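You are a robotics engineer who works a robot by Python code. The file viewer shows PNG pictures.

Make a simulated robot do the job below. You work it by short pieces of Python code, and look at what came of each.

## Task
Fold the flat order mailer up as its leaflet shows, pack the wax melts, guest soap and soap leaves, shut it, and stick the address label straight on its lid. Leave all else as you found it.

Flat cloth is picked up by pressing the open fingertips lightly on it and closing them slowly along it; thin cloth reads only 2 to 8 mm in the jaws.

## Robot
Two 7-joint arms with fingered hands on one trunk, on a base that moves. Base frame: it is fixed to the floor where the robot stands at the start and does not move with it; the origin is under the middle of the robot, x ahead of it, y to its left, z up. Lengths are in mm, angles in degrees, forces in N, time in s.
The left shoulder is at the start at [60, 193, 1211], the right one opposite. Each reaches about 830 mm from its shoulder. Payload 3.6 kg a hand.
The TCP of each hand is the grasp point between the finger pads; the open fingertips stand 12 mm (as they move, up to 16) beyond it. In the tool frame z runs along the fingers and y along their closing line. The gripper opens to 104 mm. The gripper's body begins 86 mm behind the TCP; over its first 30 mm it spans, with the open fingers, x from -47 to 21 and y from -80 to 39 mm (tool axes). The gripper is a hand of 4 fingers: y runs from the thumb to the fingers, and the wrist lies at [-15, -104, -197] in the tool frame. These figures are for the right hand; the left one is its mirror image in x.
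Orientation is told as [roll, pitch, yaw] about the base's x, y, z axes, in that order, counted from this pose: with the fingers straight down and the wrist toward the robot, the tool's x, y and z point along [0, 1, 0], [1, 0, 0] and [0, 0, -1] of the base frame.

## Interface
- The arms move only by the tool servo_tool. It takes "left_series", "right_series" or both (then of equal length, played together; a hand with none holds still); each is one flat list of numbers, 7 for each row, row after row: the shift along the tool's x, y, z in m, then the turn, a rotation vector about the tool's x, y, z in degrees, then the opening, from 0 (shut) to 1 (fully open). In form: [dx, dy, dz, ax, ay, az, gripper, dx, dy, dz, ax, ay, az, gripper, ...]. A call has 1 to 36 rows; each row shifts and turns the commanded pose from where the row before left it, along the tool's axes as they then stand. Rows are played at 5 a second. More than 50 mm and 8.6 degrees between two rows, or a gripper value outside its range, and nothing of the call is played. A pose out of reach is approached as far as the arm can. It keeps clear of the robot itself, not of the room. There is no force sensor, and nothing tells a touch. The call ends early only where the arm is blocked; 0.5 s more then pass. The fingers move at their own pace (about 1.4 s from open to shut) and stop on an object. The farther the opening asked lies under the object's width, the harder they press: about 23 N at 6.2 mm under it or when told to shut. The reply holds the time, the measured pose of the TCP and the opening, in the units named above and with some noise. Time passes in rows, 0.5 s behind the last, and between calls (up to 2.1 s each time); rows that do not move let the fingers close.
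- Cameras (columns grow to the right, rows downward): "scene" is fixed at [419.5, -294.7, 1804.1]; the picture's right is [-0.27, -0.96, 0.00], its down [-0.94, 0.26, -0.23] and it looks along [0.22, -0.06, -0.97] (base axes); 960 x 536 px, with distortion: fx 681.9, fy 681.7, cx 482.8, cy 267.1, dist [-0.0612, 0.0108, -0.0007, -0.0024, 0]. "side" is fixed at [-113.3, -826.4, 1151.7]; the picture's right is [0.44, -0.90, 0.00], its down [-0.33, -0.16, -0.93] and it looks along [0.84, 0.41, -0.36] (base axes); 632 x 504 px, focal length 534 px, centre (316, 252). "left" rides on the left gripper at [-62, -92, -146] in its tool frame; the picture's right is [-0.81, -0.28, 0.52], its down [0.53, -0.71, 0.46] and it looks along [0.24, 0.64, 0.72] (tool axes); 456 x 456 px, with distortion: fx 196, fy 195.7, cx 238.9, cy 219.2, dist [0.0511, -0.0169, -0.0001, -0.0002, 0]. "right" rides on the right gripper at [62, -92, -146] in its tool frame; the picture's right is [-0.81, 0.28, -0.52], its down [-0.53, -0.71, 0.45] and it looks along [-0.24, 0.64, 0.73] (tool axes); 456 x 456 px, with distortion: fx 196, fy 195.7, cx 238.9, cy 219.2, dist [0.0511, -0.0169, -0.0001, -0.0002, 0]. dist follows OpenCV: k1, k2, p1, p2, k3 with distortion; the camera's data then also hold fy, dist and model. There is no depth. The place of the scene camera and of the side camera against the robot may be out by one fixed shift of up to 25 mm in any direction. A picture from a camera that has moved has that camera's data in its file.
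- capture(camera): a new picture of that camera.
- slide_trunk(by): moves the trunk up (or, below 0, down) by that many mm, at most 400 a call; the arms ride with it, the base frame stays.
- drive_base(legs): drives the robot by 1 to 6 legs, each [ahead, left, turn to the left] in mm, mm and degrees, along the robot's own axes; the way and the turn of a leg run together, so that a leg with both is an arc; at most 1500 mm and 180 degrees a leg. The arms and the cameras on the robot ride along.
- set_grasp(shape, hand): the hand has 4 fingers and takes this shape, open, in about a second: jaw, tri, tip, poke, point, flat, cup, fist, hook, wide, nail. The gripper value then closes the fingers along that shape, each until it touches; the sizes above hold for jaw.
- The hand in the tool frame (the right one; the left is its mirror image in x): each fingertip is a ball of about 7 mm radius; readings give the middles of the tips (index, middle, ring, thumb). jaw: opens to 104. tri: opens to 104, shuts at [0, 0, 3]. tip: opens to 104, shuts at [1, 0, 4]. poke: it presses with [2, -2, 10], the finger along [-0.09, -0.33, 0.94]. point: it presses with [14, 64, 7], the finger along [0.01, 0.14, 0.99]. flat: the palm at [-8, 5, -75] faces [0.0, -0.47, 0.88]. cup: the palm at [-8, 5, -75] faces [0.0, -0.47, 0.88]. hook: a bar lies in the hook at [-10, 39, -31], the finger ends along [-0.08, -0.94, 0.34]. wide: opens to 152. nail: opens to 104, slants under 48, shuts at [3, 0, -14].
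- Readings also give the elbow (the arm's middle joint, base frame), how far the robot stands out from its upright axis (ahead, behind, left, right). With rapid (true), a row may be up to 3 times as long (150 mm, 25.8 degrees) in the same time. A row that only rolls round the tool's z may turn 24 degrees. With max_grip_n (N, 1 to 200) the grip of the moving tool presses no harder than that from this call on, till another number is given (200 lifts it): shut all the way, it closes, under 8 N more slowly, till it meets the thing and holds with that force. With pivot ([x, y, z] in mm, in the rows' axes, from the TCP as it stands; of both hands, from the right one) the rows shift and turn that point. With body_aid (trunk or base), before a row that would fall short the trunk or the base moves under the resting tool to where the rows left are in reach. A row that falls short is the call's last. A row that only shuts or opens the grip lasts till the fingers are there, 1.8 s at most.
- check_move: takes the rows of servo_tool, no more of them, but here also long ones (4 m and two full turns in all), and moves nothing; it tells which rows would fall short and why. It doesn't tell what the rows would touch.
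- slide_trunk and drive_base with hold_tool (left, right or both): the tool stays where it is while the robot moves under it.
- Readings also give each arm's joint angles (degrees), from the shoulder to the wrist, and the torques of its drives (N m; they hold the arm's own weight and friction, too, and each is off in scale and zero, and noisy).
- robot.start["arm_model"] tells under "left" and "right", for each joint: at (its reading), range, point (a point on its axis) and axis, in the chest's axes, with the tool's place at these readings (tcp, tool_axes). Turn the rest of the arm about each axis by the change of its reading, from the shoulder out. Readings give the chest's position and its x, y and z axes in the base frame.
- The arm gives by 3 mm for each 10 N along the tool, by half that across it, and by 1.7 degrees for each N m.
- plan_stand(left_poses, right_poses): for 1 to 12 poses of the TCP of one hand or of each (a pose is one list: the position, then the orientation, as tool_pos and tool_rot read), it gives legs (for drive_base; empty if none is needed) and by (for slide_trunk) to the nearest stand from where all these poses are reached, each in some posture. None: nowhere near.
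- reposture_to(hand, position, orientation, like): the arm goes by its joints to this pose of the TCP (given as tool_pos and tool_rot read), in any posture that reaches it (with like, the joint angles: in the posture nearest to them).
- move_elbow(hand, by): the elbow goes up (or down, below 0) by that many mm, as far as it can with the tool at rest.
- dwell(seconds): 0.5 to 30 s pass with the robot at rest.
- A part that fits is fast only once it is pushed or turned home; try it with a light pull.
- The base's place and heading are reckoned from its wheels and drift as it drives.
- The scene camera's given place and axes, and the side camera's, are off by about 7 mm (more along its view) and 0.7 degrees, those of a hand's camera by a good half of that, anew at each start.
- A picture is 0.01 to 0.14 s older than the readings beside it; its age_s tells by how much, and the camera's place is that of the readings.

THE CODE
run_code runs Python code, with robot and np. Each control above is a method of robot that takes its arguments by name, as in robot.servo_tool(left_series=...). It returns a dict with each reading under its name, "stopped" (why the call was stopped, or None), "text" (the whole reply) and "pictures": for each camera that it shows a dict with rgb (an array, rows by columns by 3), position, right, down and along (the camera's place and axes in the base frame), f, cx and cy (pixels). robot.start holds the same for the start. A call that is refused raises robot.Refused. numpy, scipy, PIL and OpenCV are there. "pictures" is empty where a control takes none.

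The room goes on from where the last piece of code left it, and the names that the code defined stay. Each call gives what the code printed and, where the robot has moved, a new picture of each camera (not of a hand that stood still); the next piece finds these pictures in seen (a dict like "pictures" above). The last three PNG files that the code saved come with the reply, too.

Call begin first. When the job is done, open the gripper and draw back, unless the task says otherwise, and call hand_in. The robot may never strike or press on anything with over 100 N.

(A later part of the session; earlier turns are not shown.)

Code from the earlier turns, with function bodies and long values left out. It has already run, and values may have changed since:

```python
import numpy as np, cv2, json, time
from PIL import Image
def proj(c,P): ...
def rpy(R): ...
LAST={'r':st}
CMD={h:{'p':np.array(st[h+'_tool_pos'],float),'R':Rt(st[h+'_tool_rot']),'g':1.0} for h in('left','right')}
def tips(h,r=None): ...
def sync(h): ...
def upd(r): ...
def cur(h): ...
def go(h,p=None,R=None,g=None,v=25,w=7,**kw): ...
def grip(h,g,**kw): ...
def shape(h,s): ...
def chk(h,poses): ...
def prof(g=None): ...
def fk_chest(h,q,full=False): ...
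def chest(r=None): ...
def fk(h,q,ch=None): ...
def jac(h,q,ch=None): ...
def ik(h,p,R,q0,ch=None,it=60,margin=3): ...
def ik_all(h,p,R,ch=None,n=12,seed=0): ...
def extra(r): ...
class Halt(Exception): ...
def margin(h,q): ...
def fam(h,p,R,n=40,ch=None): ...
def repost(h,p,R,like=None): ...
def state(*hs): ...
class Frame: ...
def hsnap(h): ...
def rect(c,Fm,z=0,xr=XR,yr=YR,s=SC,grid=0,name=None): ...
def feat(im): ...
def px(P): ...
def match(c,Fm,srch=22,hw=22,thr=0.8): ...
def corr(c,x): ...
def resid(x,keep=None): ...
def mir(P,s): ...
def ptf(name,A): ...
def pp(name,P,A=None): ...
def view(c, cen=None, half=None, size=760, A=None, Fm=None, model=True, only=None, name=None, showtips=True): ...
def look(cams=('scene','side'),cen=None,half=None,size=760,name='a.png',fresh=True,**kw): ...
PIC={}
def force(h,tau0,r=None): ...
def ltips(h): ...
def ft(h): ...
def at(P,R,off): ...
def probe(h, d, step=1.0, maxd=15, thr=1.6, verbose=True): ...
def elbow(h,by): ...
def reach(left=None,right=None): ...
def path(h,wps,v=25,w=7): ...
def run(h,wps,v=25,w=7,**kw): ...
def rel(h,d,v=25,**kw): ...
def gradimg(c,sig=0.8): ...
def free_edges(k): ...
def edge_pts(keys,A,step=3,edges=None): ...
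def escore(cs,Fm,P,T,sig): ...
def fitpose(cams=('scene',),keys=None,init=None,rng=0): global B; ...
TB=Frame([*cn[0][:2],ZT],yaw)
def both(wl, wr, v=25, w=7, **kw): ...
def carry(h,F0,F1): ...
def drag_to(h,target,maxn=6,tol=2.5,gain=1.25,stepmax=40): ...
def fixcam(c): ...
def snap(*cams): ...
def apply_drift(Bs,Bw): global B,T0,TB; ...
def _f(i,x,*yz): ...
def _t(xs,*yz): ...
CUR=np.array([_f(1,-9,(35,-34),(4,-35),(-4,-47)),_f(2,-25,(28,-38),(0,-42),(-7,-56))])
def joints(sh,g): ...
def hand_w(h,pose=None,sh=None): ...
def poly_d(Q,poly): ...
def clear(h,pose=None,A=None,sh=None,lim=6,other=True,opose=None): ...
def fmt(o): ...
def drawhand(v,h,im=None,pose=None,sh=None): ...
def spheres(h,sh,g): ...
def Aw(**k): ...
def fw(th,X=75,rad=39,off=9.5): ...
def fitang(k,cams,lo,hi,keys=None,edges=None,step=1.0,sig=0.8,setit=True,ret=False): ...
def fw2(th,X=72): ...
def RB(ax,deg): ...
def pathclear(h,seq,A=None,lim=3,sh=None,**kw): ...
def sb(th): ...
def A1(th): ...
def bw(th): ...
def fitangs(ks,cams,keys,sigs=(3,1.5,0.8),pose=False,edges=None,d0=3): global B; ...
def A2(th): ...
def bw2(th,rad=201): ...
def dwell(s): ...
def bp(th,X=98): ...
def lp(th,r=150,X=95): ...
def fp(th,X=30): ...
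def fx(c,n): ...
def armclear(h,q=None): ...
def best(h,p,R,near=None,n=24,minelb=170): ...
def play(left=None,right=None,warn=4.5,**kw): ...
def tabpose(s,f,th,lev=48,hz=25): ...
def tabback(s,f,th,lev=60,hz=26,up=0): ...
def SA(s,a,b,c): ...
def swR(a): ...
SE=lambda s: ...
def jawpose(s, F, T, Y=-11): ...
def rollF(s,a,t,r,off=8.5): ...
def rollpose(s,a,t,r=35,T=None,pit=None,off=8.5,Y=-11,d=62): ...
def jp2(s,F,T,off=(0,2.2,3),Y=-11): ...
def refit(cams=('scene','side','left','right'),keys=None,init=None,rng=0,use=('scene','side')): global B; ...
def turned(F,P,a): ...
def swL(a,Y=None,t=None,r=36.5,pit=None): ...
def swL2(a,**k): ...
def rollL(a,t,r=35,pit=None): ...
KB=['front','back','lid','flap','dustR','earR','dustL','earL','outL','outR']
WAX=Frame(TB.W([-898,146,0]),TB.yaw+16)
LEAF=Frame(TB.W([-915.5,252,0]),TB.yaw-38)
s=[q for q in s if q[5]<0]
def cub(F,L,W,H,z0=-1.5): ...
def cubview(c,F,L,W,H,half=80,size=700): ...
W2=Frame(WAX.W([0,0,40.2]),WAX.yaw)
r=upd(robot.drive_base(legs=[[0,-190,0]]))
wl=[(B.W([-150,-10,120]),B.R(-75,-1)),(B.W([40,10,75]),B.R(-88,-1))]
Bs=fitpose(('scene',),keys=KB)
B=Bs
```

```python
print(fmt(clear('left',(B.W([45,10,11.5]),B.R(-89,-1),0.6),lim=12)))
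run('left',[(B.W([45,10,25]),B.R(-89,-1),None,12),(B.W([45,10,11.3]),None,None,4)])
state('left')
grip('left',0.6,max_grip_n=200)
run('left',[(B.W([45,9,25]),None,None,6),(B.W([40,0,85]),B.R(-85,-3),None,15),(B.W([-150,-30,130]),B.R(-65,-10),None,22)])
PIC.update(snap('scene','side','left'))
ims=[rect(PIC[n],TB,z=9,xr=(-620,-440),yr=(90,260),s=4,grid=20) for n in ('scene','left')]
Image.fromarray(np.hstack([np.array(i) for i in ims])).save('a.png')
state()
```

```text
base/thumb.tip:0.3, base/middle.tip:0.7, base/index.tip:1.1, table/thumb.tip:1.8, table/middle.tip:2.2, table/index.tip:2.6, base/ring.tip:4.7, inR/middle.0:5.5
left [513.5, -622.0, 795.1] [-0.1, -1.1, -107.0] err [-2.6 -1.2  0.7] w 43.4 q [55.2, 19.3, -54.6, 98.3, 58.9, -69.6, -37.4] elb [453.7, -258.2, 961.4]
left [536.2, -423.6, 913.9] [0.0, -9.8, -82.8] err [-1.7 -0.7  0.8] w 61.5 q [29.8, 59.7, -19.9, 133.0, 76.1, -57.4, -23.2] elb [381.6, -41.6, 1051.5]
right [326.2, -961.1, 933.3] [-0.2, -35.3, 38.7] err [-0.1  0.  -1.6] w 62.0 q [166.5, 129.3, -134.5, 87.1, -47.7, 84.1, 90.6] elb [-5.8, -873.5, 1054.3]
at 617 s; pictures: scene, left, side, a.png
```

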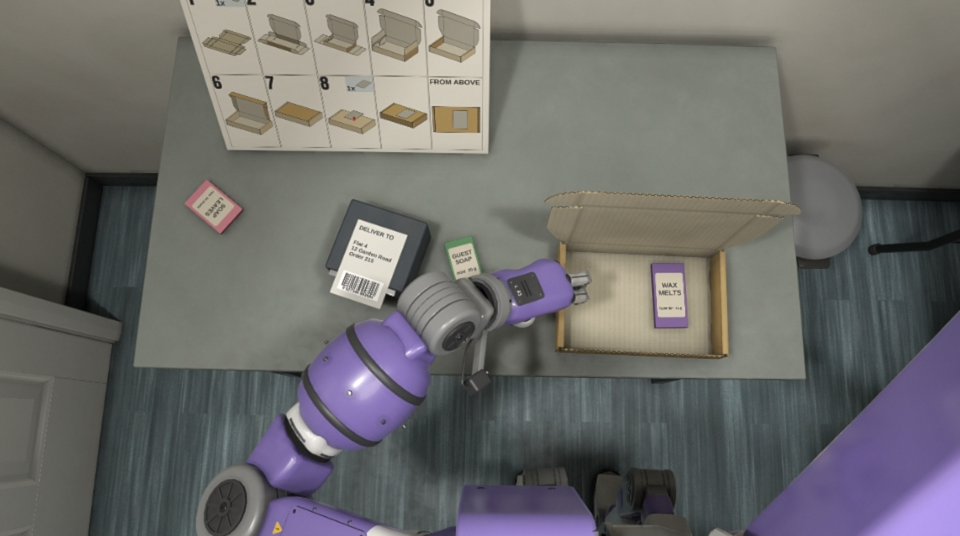

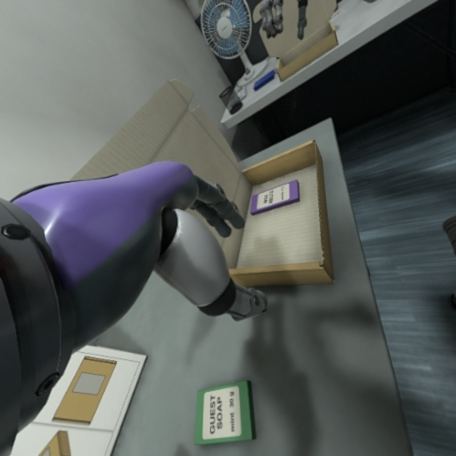

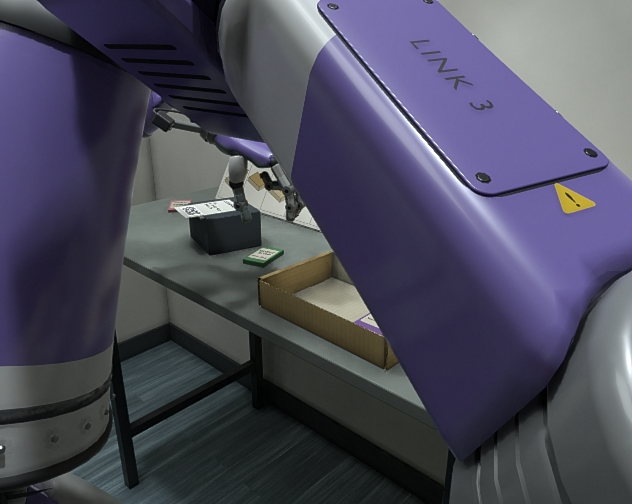

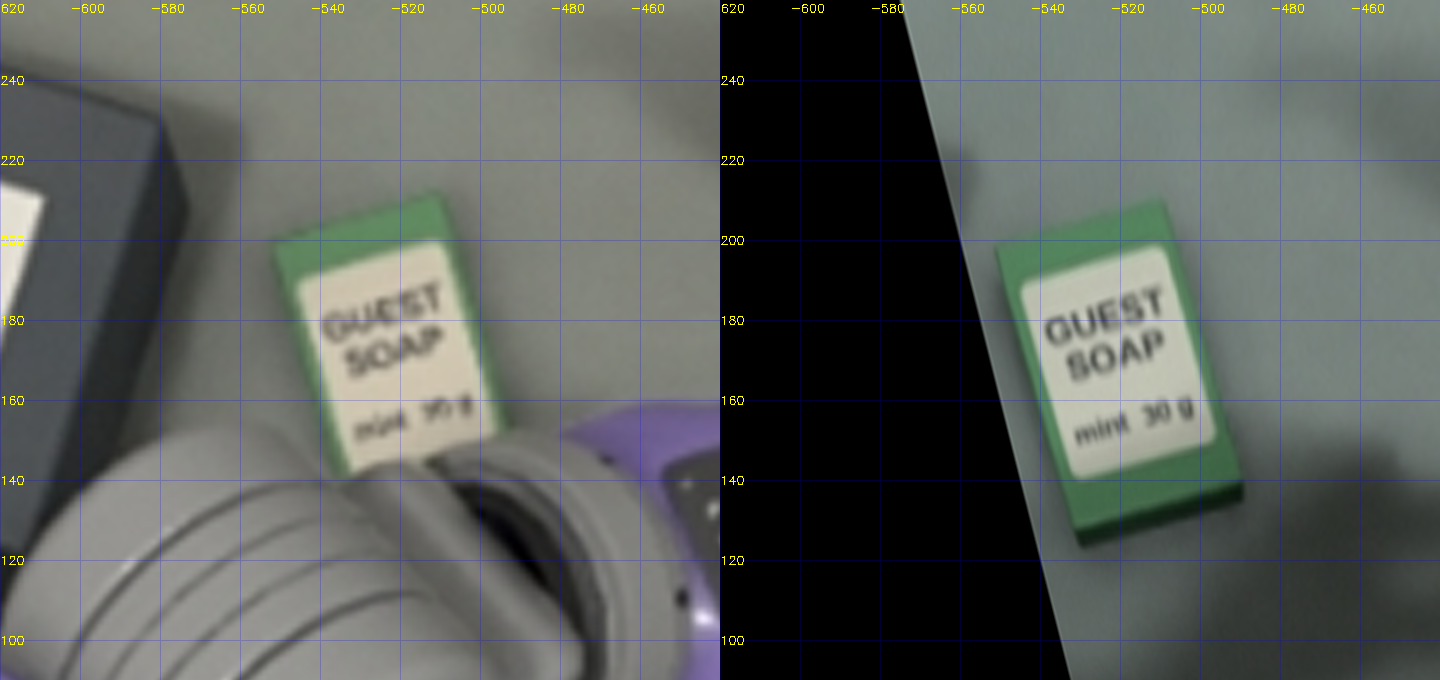

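```python
SOAP=Frame(TB.W([-520.5,169.5,0]),TB.yaw+15.5)
PRN=Frame(TB.W([-645,177,0]),TB.yaw-17)
_j0=joints
def joints(sh,g):
    if sh=='tri':
        J=_j0('jaw',g).copy(); J[2]=CUR[1]; return J
    return _j0(sh,g)
def prclear(h,ps,sh=None):
    C,r,N=hand_w(h,ps,sh); L=PRN.L(C); d=np.linalg.norm(np.maximum(np.maximum(np.array([-59,-54,-2])-L,L-np.array([59,54,73])),0),axis=1)-r
    return N[d.argmin()],round(float(d.min()),1)
gs=0.87
ps=(SOAP.W([3,0,9.5]),SOAP.R(0,-1),gs)
print(prclear('left',ps),prclear('left',(SOAP.W([3,0,40]),ps[1],gs)),prclear('left',ps,'jaw'))
wl=[(SOAP.W([15,-10,120]),SOAP.R(-30,-10),gs),(SOAP.W([3,0,60]),SOAP.R(0,-1),gs)]
seq=path('left',wl); print(min(prclear('left',x)[1] for x in seq),pathclear('left',seq,lim=12))
print(ik('left',ps[0],ps[1],np.array(LAST['r']['left_joint angles'])))
run('left',wl,v=20,w=6)
PIC.update(snap('scene','left'))
Image.fromarray(np.hstack([cubview(PIC['left'],SOAP,44,74,10),cubview(PIC['scene'],SOAP,44,74,10)])).save('a.png')
state('left'); print(ft('left'))
```

```text
('ring.0', 16.1) ('ring.0', 18.7) ('ring.0', 4.7)
23.7 
(array([ 21.5,  30.4, -13.8, 118.3,   5.1, -76.1,  41. ]), np.float64(0.16300849448053664))
left [651.1, -342.5, 843.9] [-0.2, -0.8, -0.8] err [-1.6 -1.8  0.8] w 90.2 q [25.5, 34.9, -14.2, 125.3, 10.3, -85.0, 43.5] elb [347.2, -130.8, 950.9]
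[[ -9.6  51.5   3.8]
 [  7.9  52.3   4. ]
 [ 25.9  -6.6 -54.9]
 [  1.2 -53.4   3.7]]
at 621 s; pictures: scene, left, side, a.png
```

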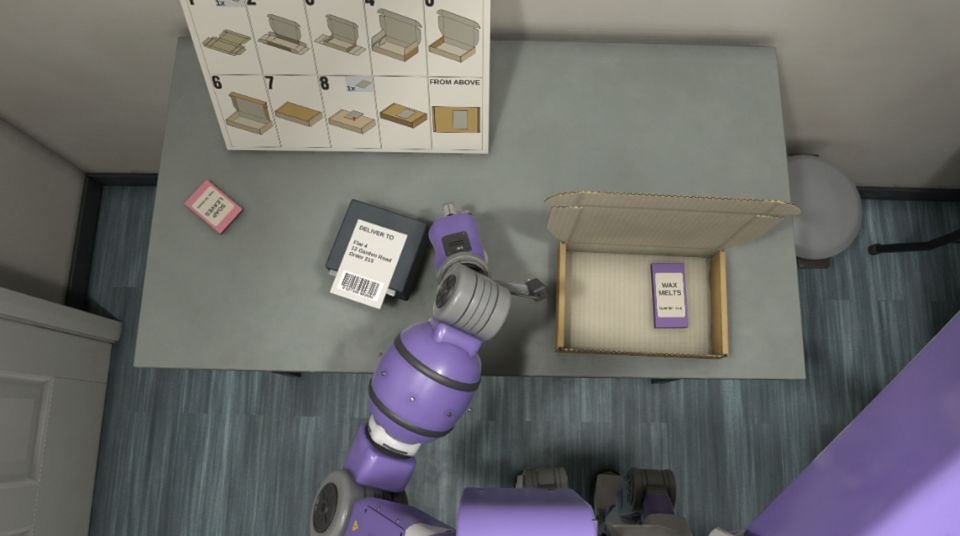

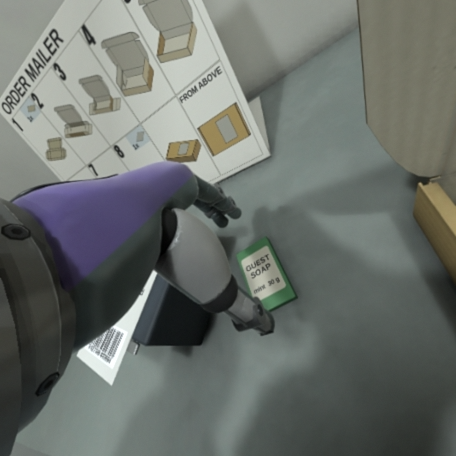

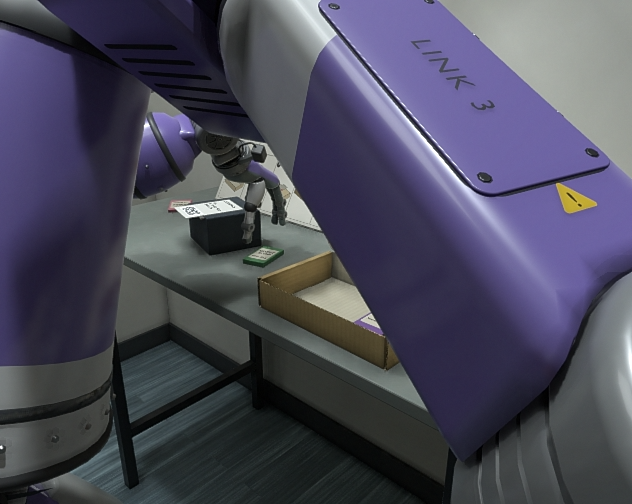

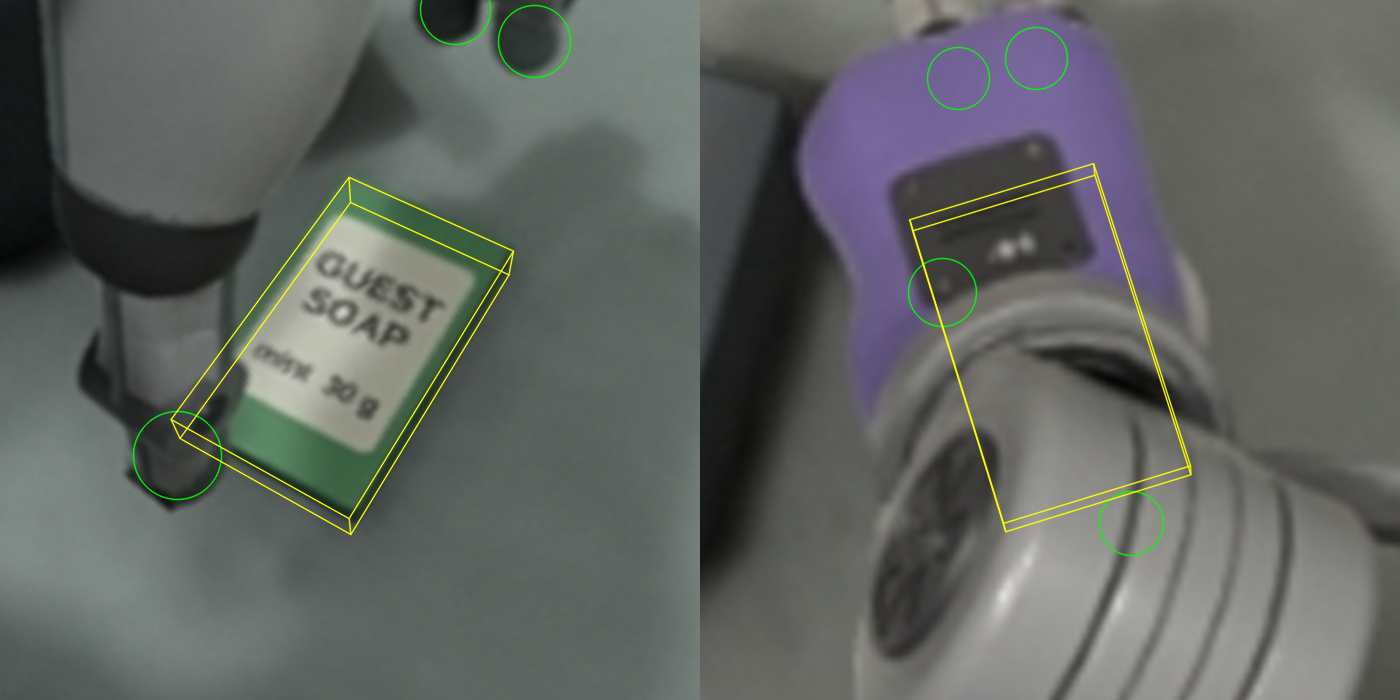

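```python
run('left',[(SOAP.W([2,2,22]),None,None,12),(SOAP.W([2,2,8.8]),None,None,4)])
print(SOAP.L(tips('left')),armclear('left'))
grip('left',0.0,max_grip_n=10); dwell(0.8)
print(SOAP.L(tips('left')),LAST['r']['left_gripper_width'])
run('left',[(SOAP.W([2,2,25]),None,None,5),(SOAP.W([4,2,50]),None,None,10)])
PIC.update(snap('scene','left','side'))
print(LAST['r']['left_gripper_width'])
W2=Frame(SOAP.W([2,0,41]),SOAP.yaw)
Image.fromarray(np.hstack([cubview(PIC['left'],W2,44,74,10),cubview(PIC['side'],W2,44,74,10)])).save('a.png')
```

```text
[[ 13.7  52.6   6.7]
 [ -3.8  53.4   6.4]
 [-21.9  -6.4  64.4]
 [  2.8 -52.3   5.1]] {'printer': 84.0, 'leaflet': 235.0, 'table': 112.0, 'wall': 455.0}
[[ 12.8  42.8   6.2]
 [ -5.   41.6   5.8]
 [-21.5  -6.3  73. ]
 [  3.9 -43.6   6.1]] 69.6
69.5
at 627 s; pictures: scene, left, side, a.png
```

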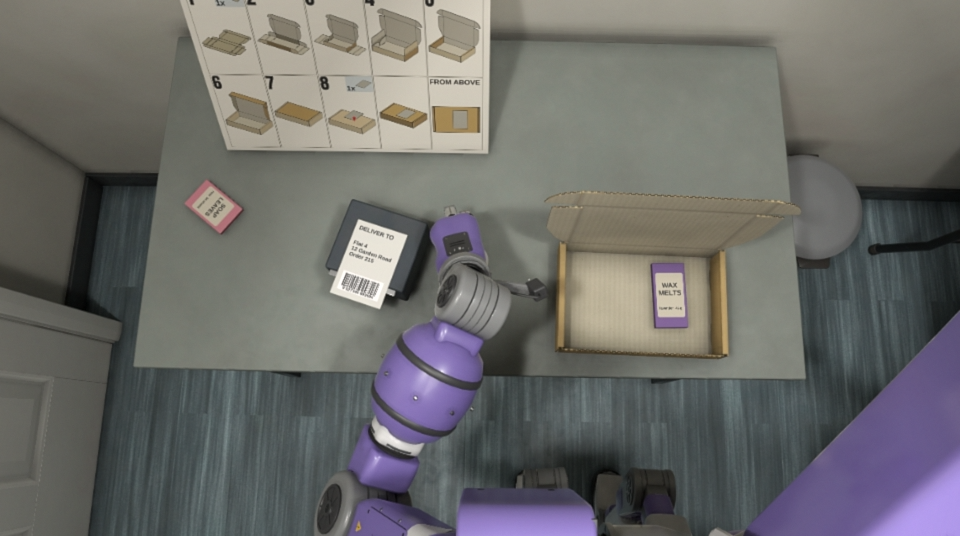

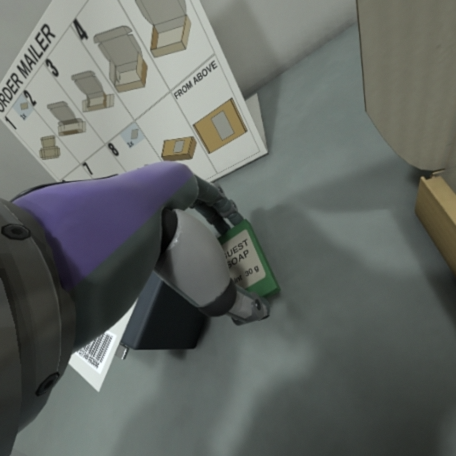

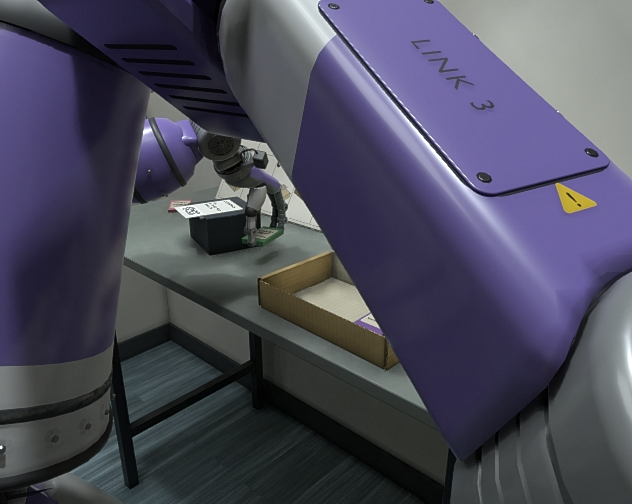

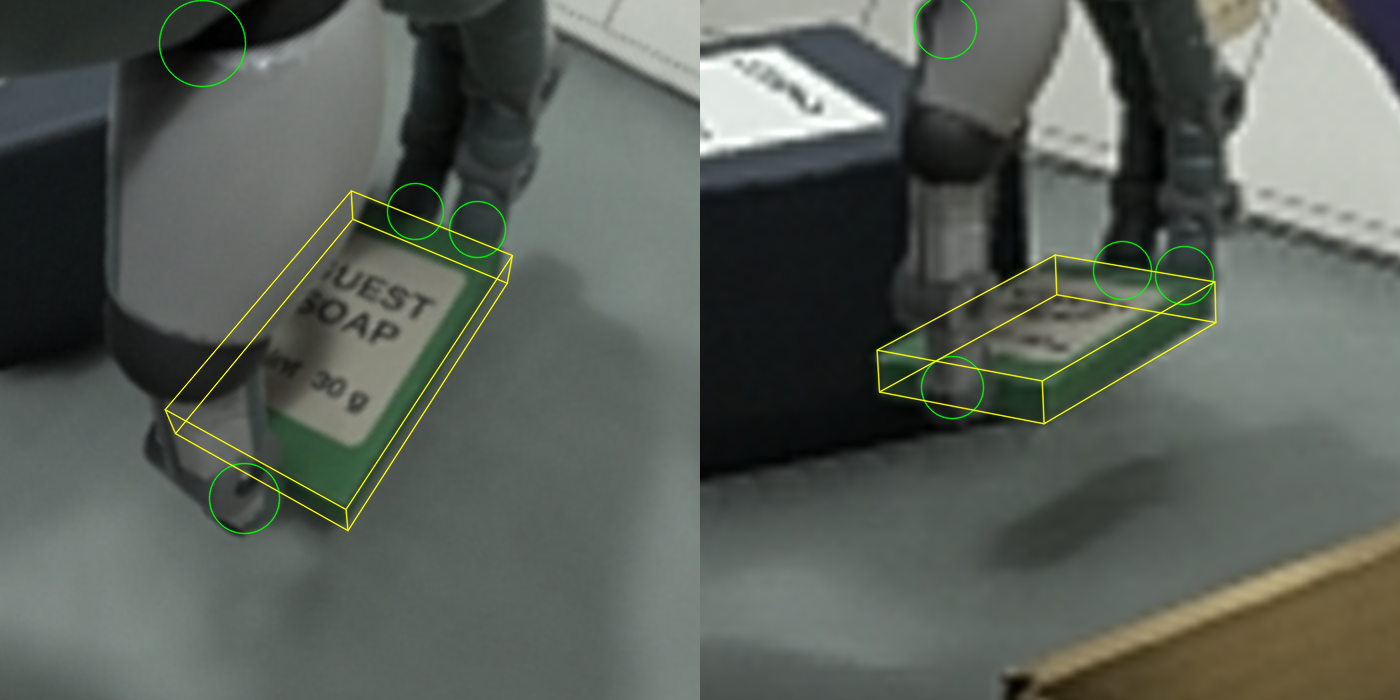

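```python
Rp=B.R(-90,-1)
print(fmt(clear('left',(B.W([-40,-48,10.5]),Rp,0.82),lim=12)))
wl=[(SOAP.W([15,-15,100]),SOAP.R(-15,-1)),(B.W([-150,-30,100]),B.R(-55,-1)),(B.W([-40,-47,75]),Rp)]
print(pathclear('left',[(p,R,0.7) for p,R,g in path('left',wl)],lim=15))
run('left',wl,v=18,w=5)
run('left',[(B.W([-40,-47,25]),Rp,None,12),(B.W([-40,-47,10.5]),None,None,4)])
state('left')
grip('left',0.8,max_grip_n=200)
run('left',[(B.W([-40,-47,25]),None,None,6),(B.W([-40,-40,85]),B.R(-85,-3),None,15),(B.W([-170,-10,140]),B.R(-55,-10),None,22)])
state('left')
```

```text
base/thumb.tip:-0.6, base/middle.tip:-0.1, base/index.tip:0.6, table/thumb.tip:0.9, table/middle.tip:1.4, table/index.tip:2.1, base/middle.2:5.7, base/index.2:6.3

left [485.8, -523.6, 794.6] [0.1, -0.8, -107.8] err [-2.2 -1.2  1. ] w 69.9 q [42.7, 34.0, -46.3, 114.8, 61.4, -71.1, -41.2] elb [414.5, -163.2, 959.4]
left [562.2, -411.9, 924.9] [0.1, -9.8, -72.9] err [-0.9 -1.9  1.8] w 81.9 q [25.6, 56.2, -10.9, 133.7, 70.4, -61.2, -15.3] elb [368.8, -47.3, 1032.0]
at 639 s; pictures: scene, left, side
```

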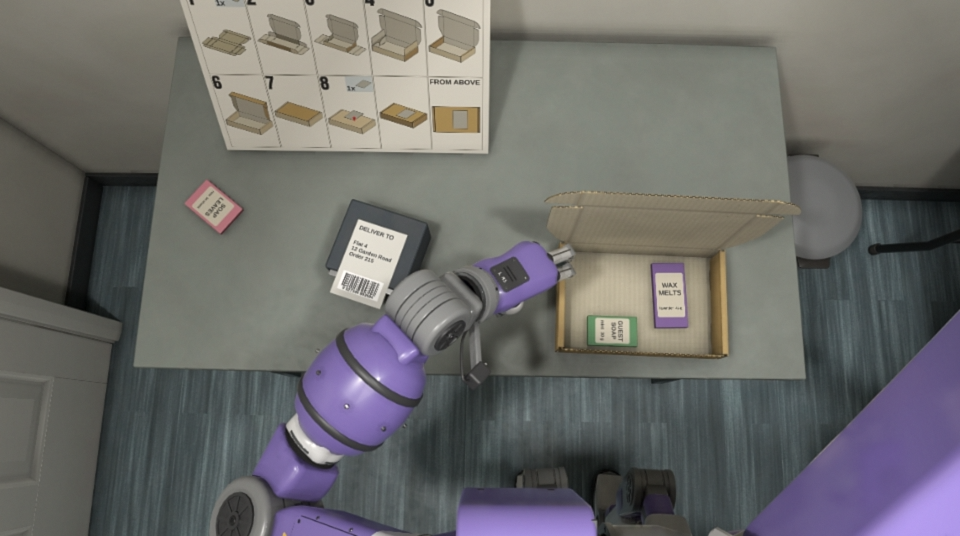

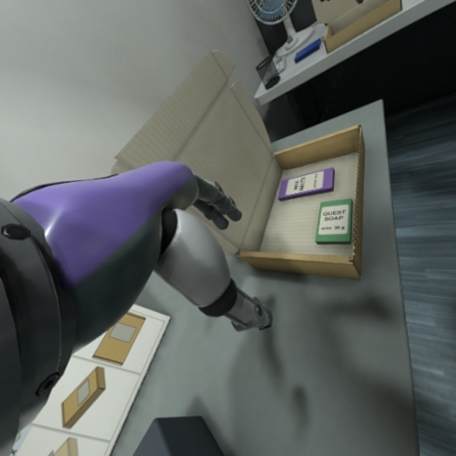

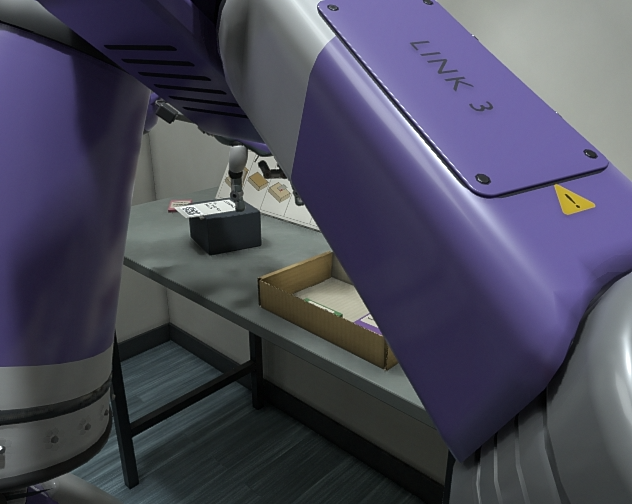

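```python
r=upd(robot.drive_base(legs=[[0,260,0]])); print(r['stopped'],r['robot x, y, heading'],TB.L([*r['robot x, y, heading'][:2],783]))
sync('left');sync('right'); CMD['left']['g']=0.8
go('left',TB.W([-700,270,165]),TB.R(12,-25),g=0.3,v=20,w=6)
PIC.update(snap('left','scene'))
print(TB.L(tips('left')),armclear('left'))
# leaflet plane
o=TB.W([-907,351,0]); ex=TB.M[:,0]; ey=TB.M@np.array([0,135,263.]); ey/=np.linalg.norm(ey)
def rectplane(c,o,ex,ey,xr,yr,s):
    xs=np.arange(xr[0],xr[1],1/s); ys=np.arange(yr[1],yr[0],-1/s); X,Y=np.meshgrid(xs,ys)
    q=proj(c,(o+X[...,None]*ex+Y[...,None]*ey).reshape(-1,3)).reshape(len(ys),len(xs),2).astype(np.float32)
    return cv2.remap(c['rgb'],q[...,0],q[...,1],cv2.INTER_CUBIC)
Image.fromarray(np.vstack([rectplane(PIC[n],o,ex,ey,(0,430),(-5,140),3.4) for n in ('left','scene')])).save('a.png')
```

```text
None [232.6, -207.6, -16.2] [-527.  -270.3   -0.1]
[[-694.2  288.5  170. ]
 [-711.4  285.7  169.8]
 [-716.4  233.8  212.6]
 [-695.8  254.   154.8]] {'printer': 98.0, 'leaflet': 207.0, 'table': 125.0, 'wall': 427.0}
at 644 s; pictures: scene, right, left, side, a.png
```

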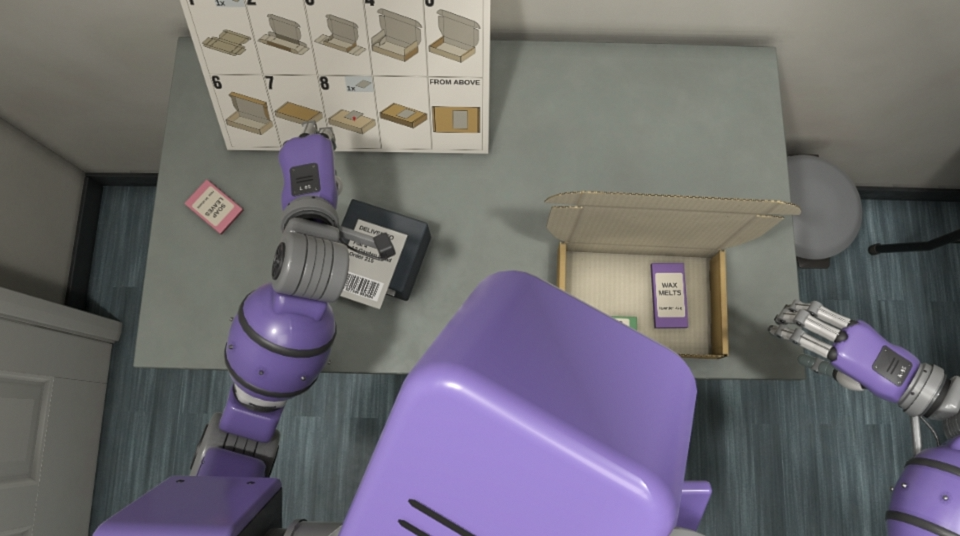

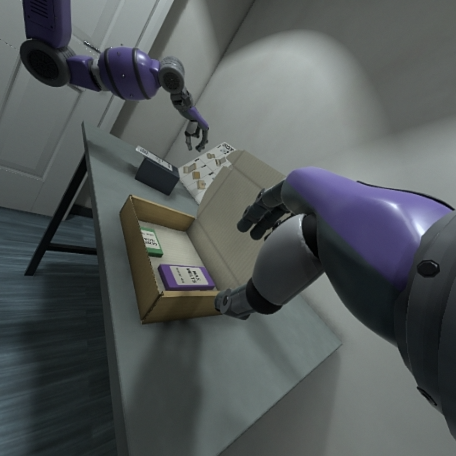

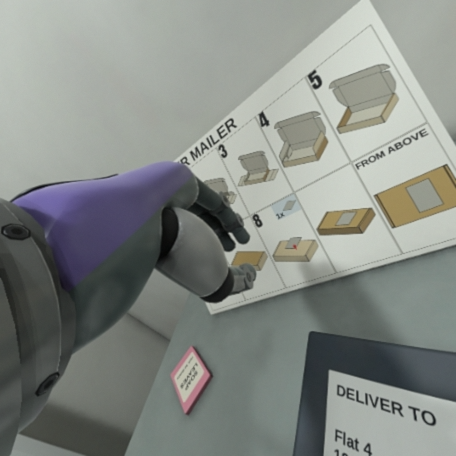

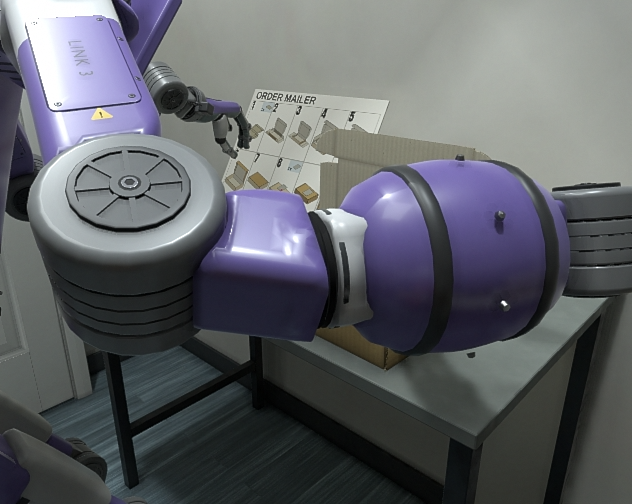

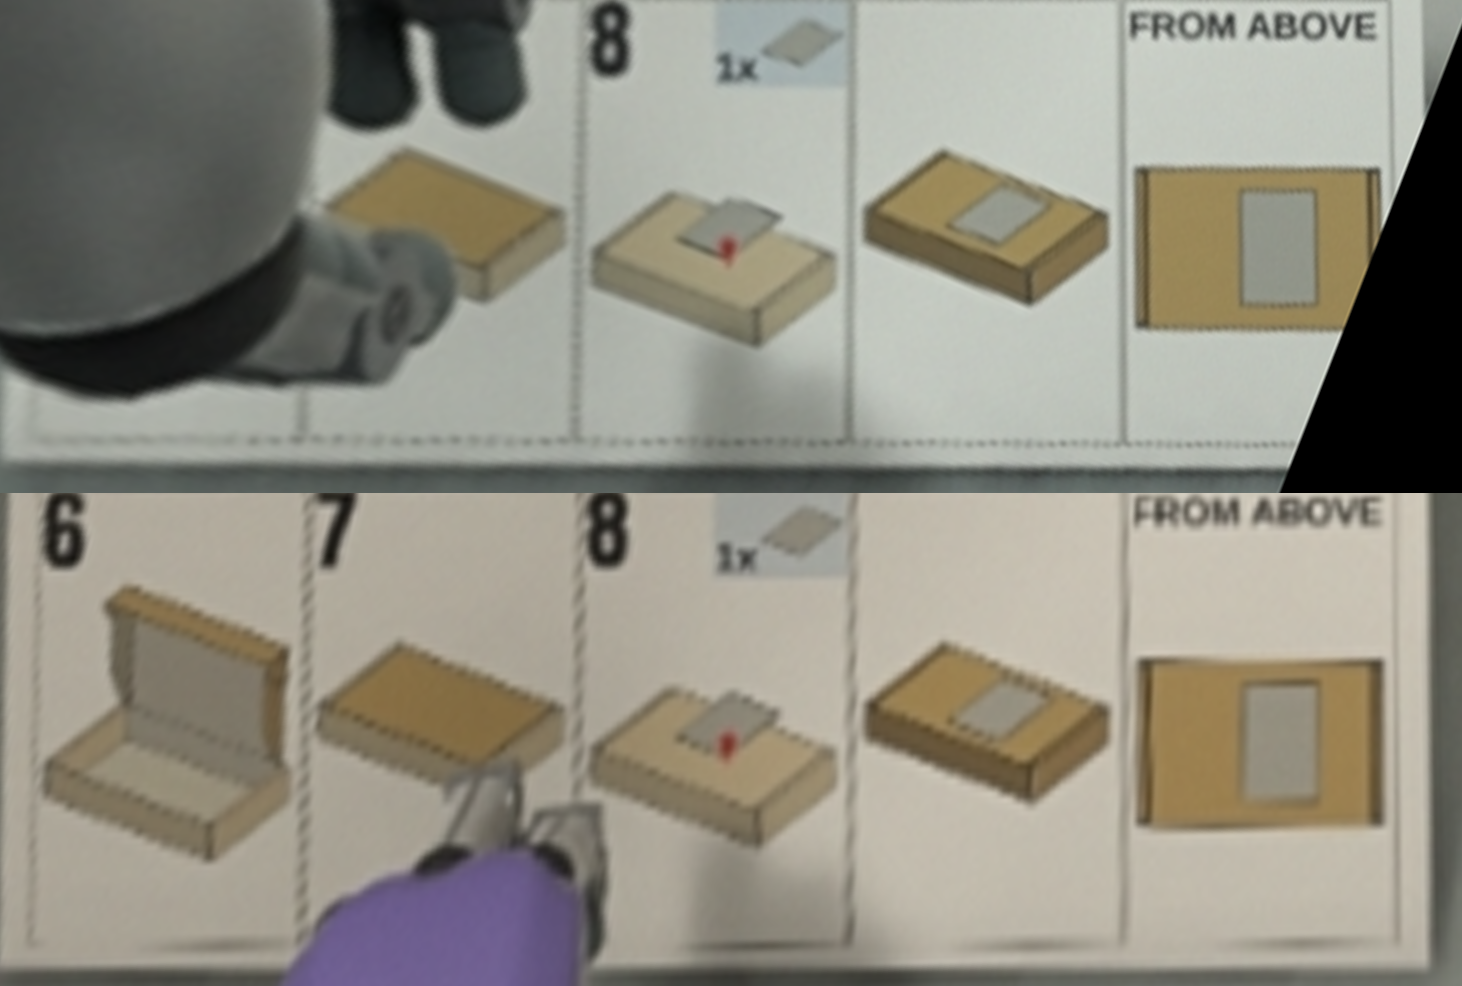

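```python
wl=[(TB.W([-830,230,140]),TB.R(-15,-10),0.66),(LEAF.W([6,0,45]),LEAF.R(0,-1),0.66)]
run('left',wl,v=20,w=6)
PIC.update(snap('scene','left'))
Image.fromarray(np.hstack([cubview(PIC['left'],LEAF,78,50.5,9),cubview(PIC['scene'],LEAF,78,50.5,9)])).save('a.png')
state('left'); print(armclear('left'))
```

```text
left [836.5, 14.4, 829.0] [0.0, -1.2, -54.4] err [-1.8 -0.1  0.9] w 66.8 q [44.1, 48.0, -9.0, 77.2, 74.8, -66.6, -46.4] elb [498.9, 152.6, 1021.5]
{'printer': 240.0, 'leaflet': 142.0, 'table': 162.0, 'wall': 348.0}
at 648 s; pictures: scene, left, side, a.png
```

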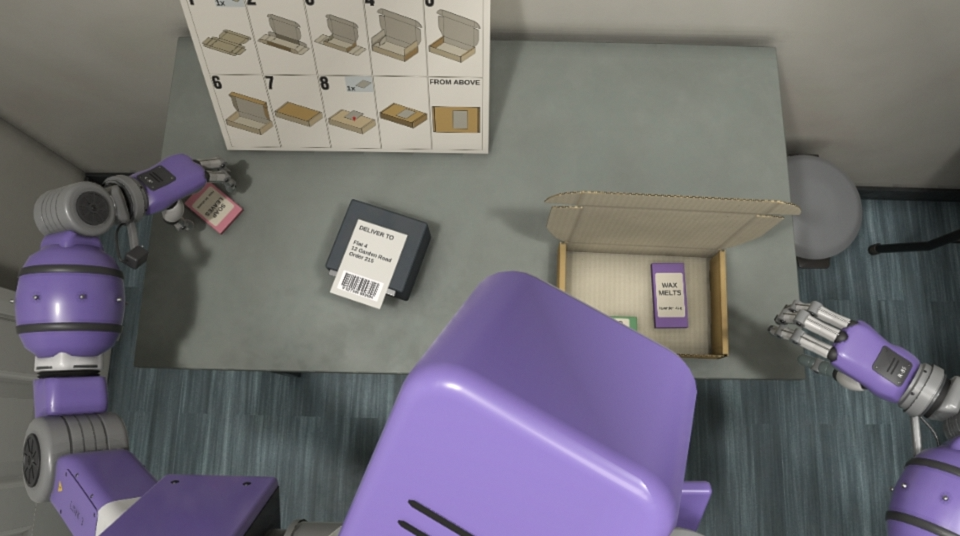

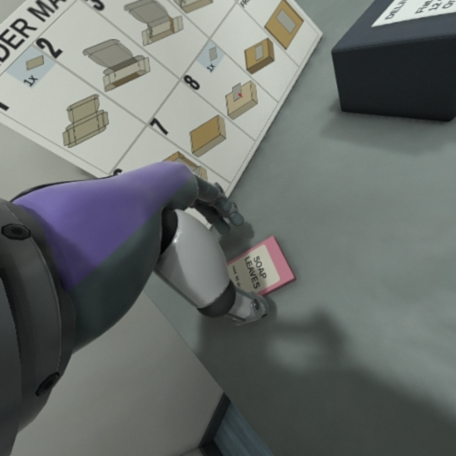

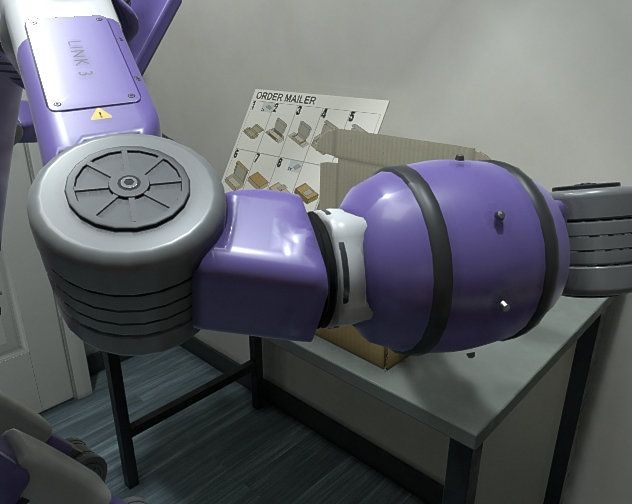

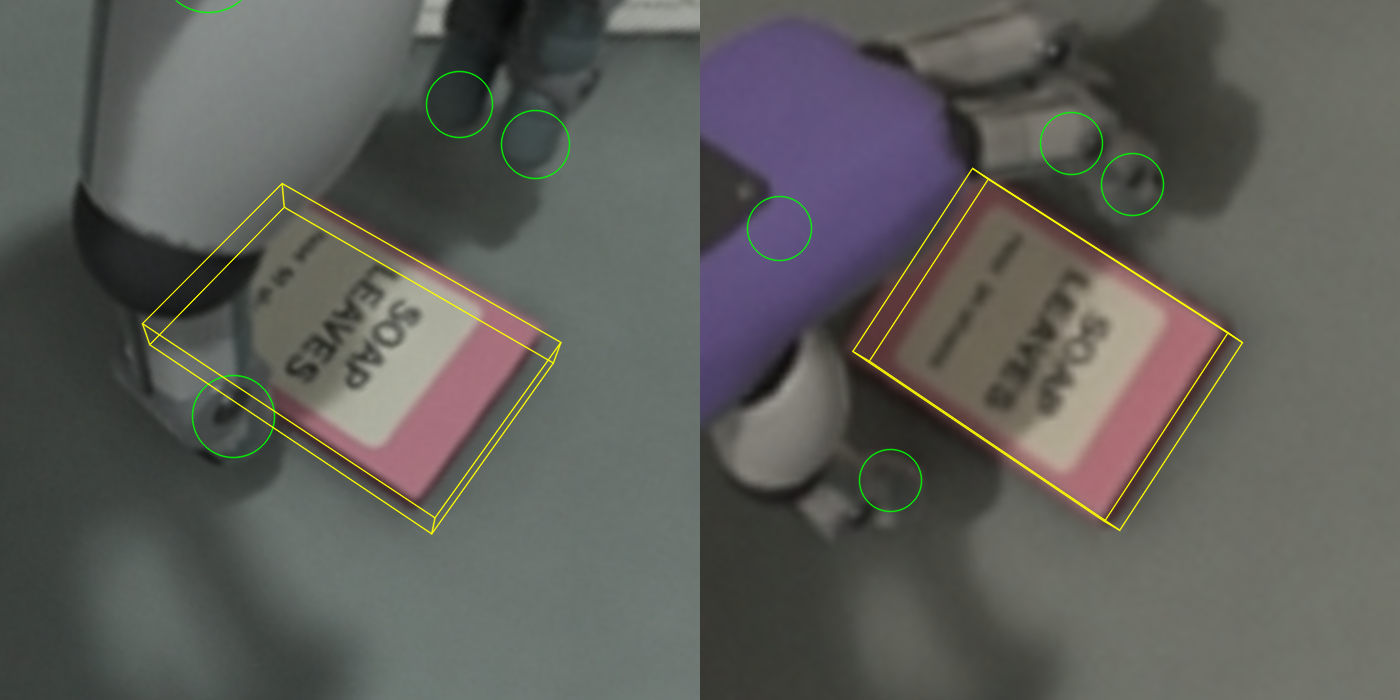

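```python
LEAF=Frame(LEAF.W([-4,1,0]),LEAF.yaw)
run('left',[(LEAF.W([7,1,20]),None,None,12),(LEAF.W([7,1,7.8]),None,None,4)])
print(LEAF.L(tips('left')))
grip('left',0.0,max_grip_n=9); dwell(0.8)
print(LEAF.L(tips('left')),LAST['r']['left_gripper_width'])
run('left',[(LEAF.W([7,1,20]),None,None,4),(LEAF.W([7,1,40]),None,None,10)])
PIC.update(snap('scene','left'))
print(LAST['r']['left_gripper_width'])
W2=Frame(LEAF.W([0,0,32]),LEAF.yaw)
Image.fromarray(np.hstack([cubview(PIC['left'],W2,78,50.5,9),cubview(PIC['scene'],W2,78,50.5,9)])).save('a.png')
```

```text
[[ 16.9  43.1   5.6]
 [ -1.6  43.7   5.5]
 [-17.7  -6.7  63.3]
 [  6.8 -40.4   5.5]]
[[ 15.3  29.7   6.1]
 [  0.2  30.3   7.8]
 [-16.9  -5.5  72.1]
 [  6.7 -30.4   5.1]] 46.6
46.1
at 653 s; pictures: scene, left, side, a.png
```

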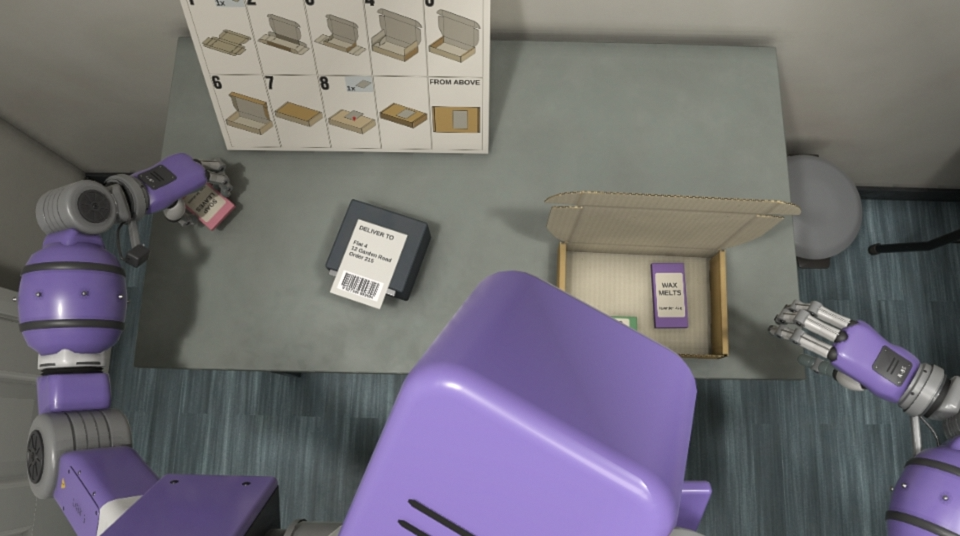

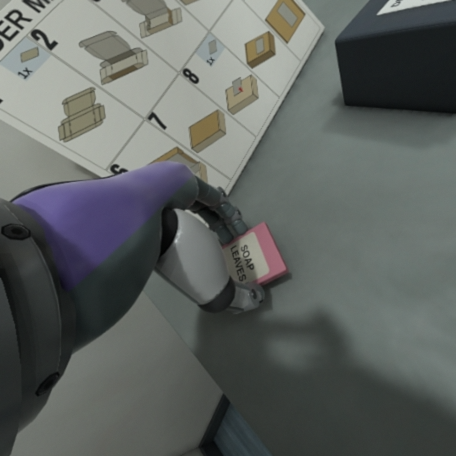

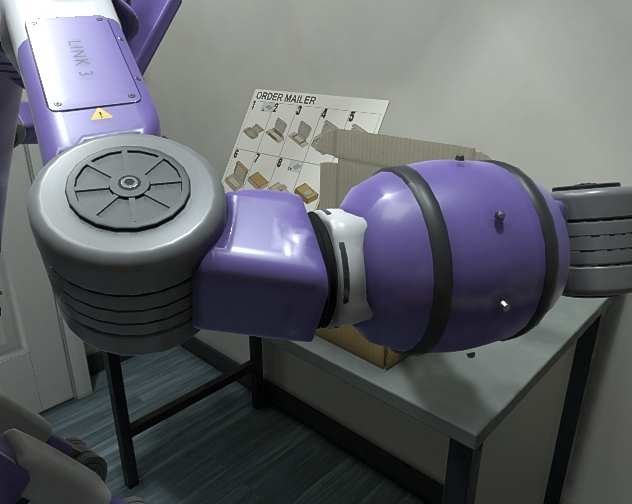

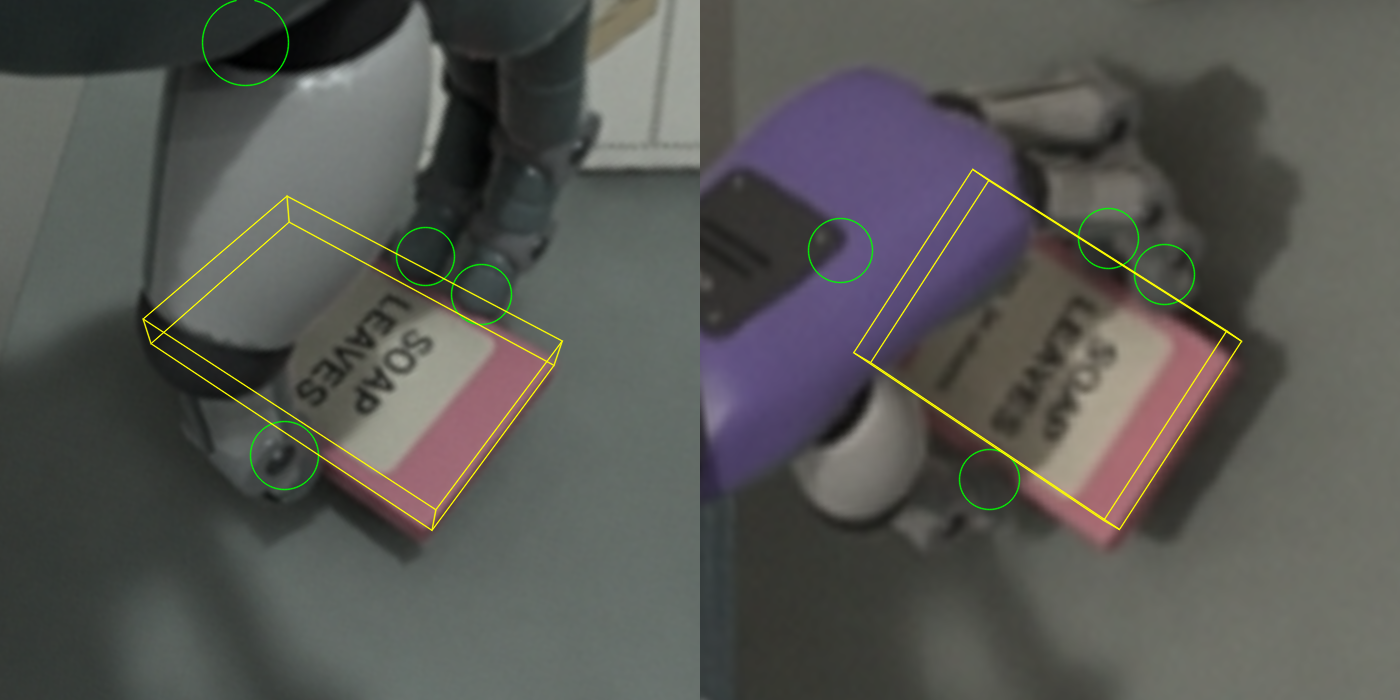

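```python
c0=PIC['left']
dwell(2.0)
PIC.update(snap('left'))
W2=Frame(LEAF.W([0,0,30]),LEAF.yaw)
Image.fromarray(np.hstack([cubview(c0,W2,78,50.5,9,half=55),cubview(PIC['left'],W2,78,50.5,9,half=55)])).save('a.png')
print(LAST['r']['left_gripper_width'],ft('left'))
```

```text
46.1 [[ -8.8  28.8   4.3]
 [  7.3  29.    2.1]
 [ 24.6  -4.7 -65.6]
 [  0.7 -31.7   3.7]]
at 655 s; pictures: scene, side, a.png
```

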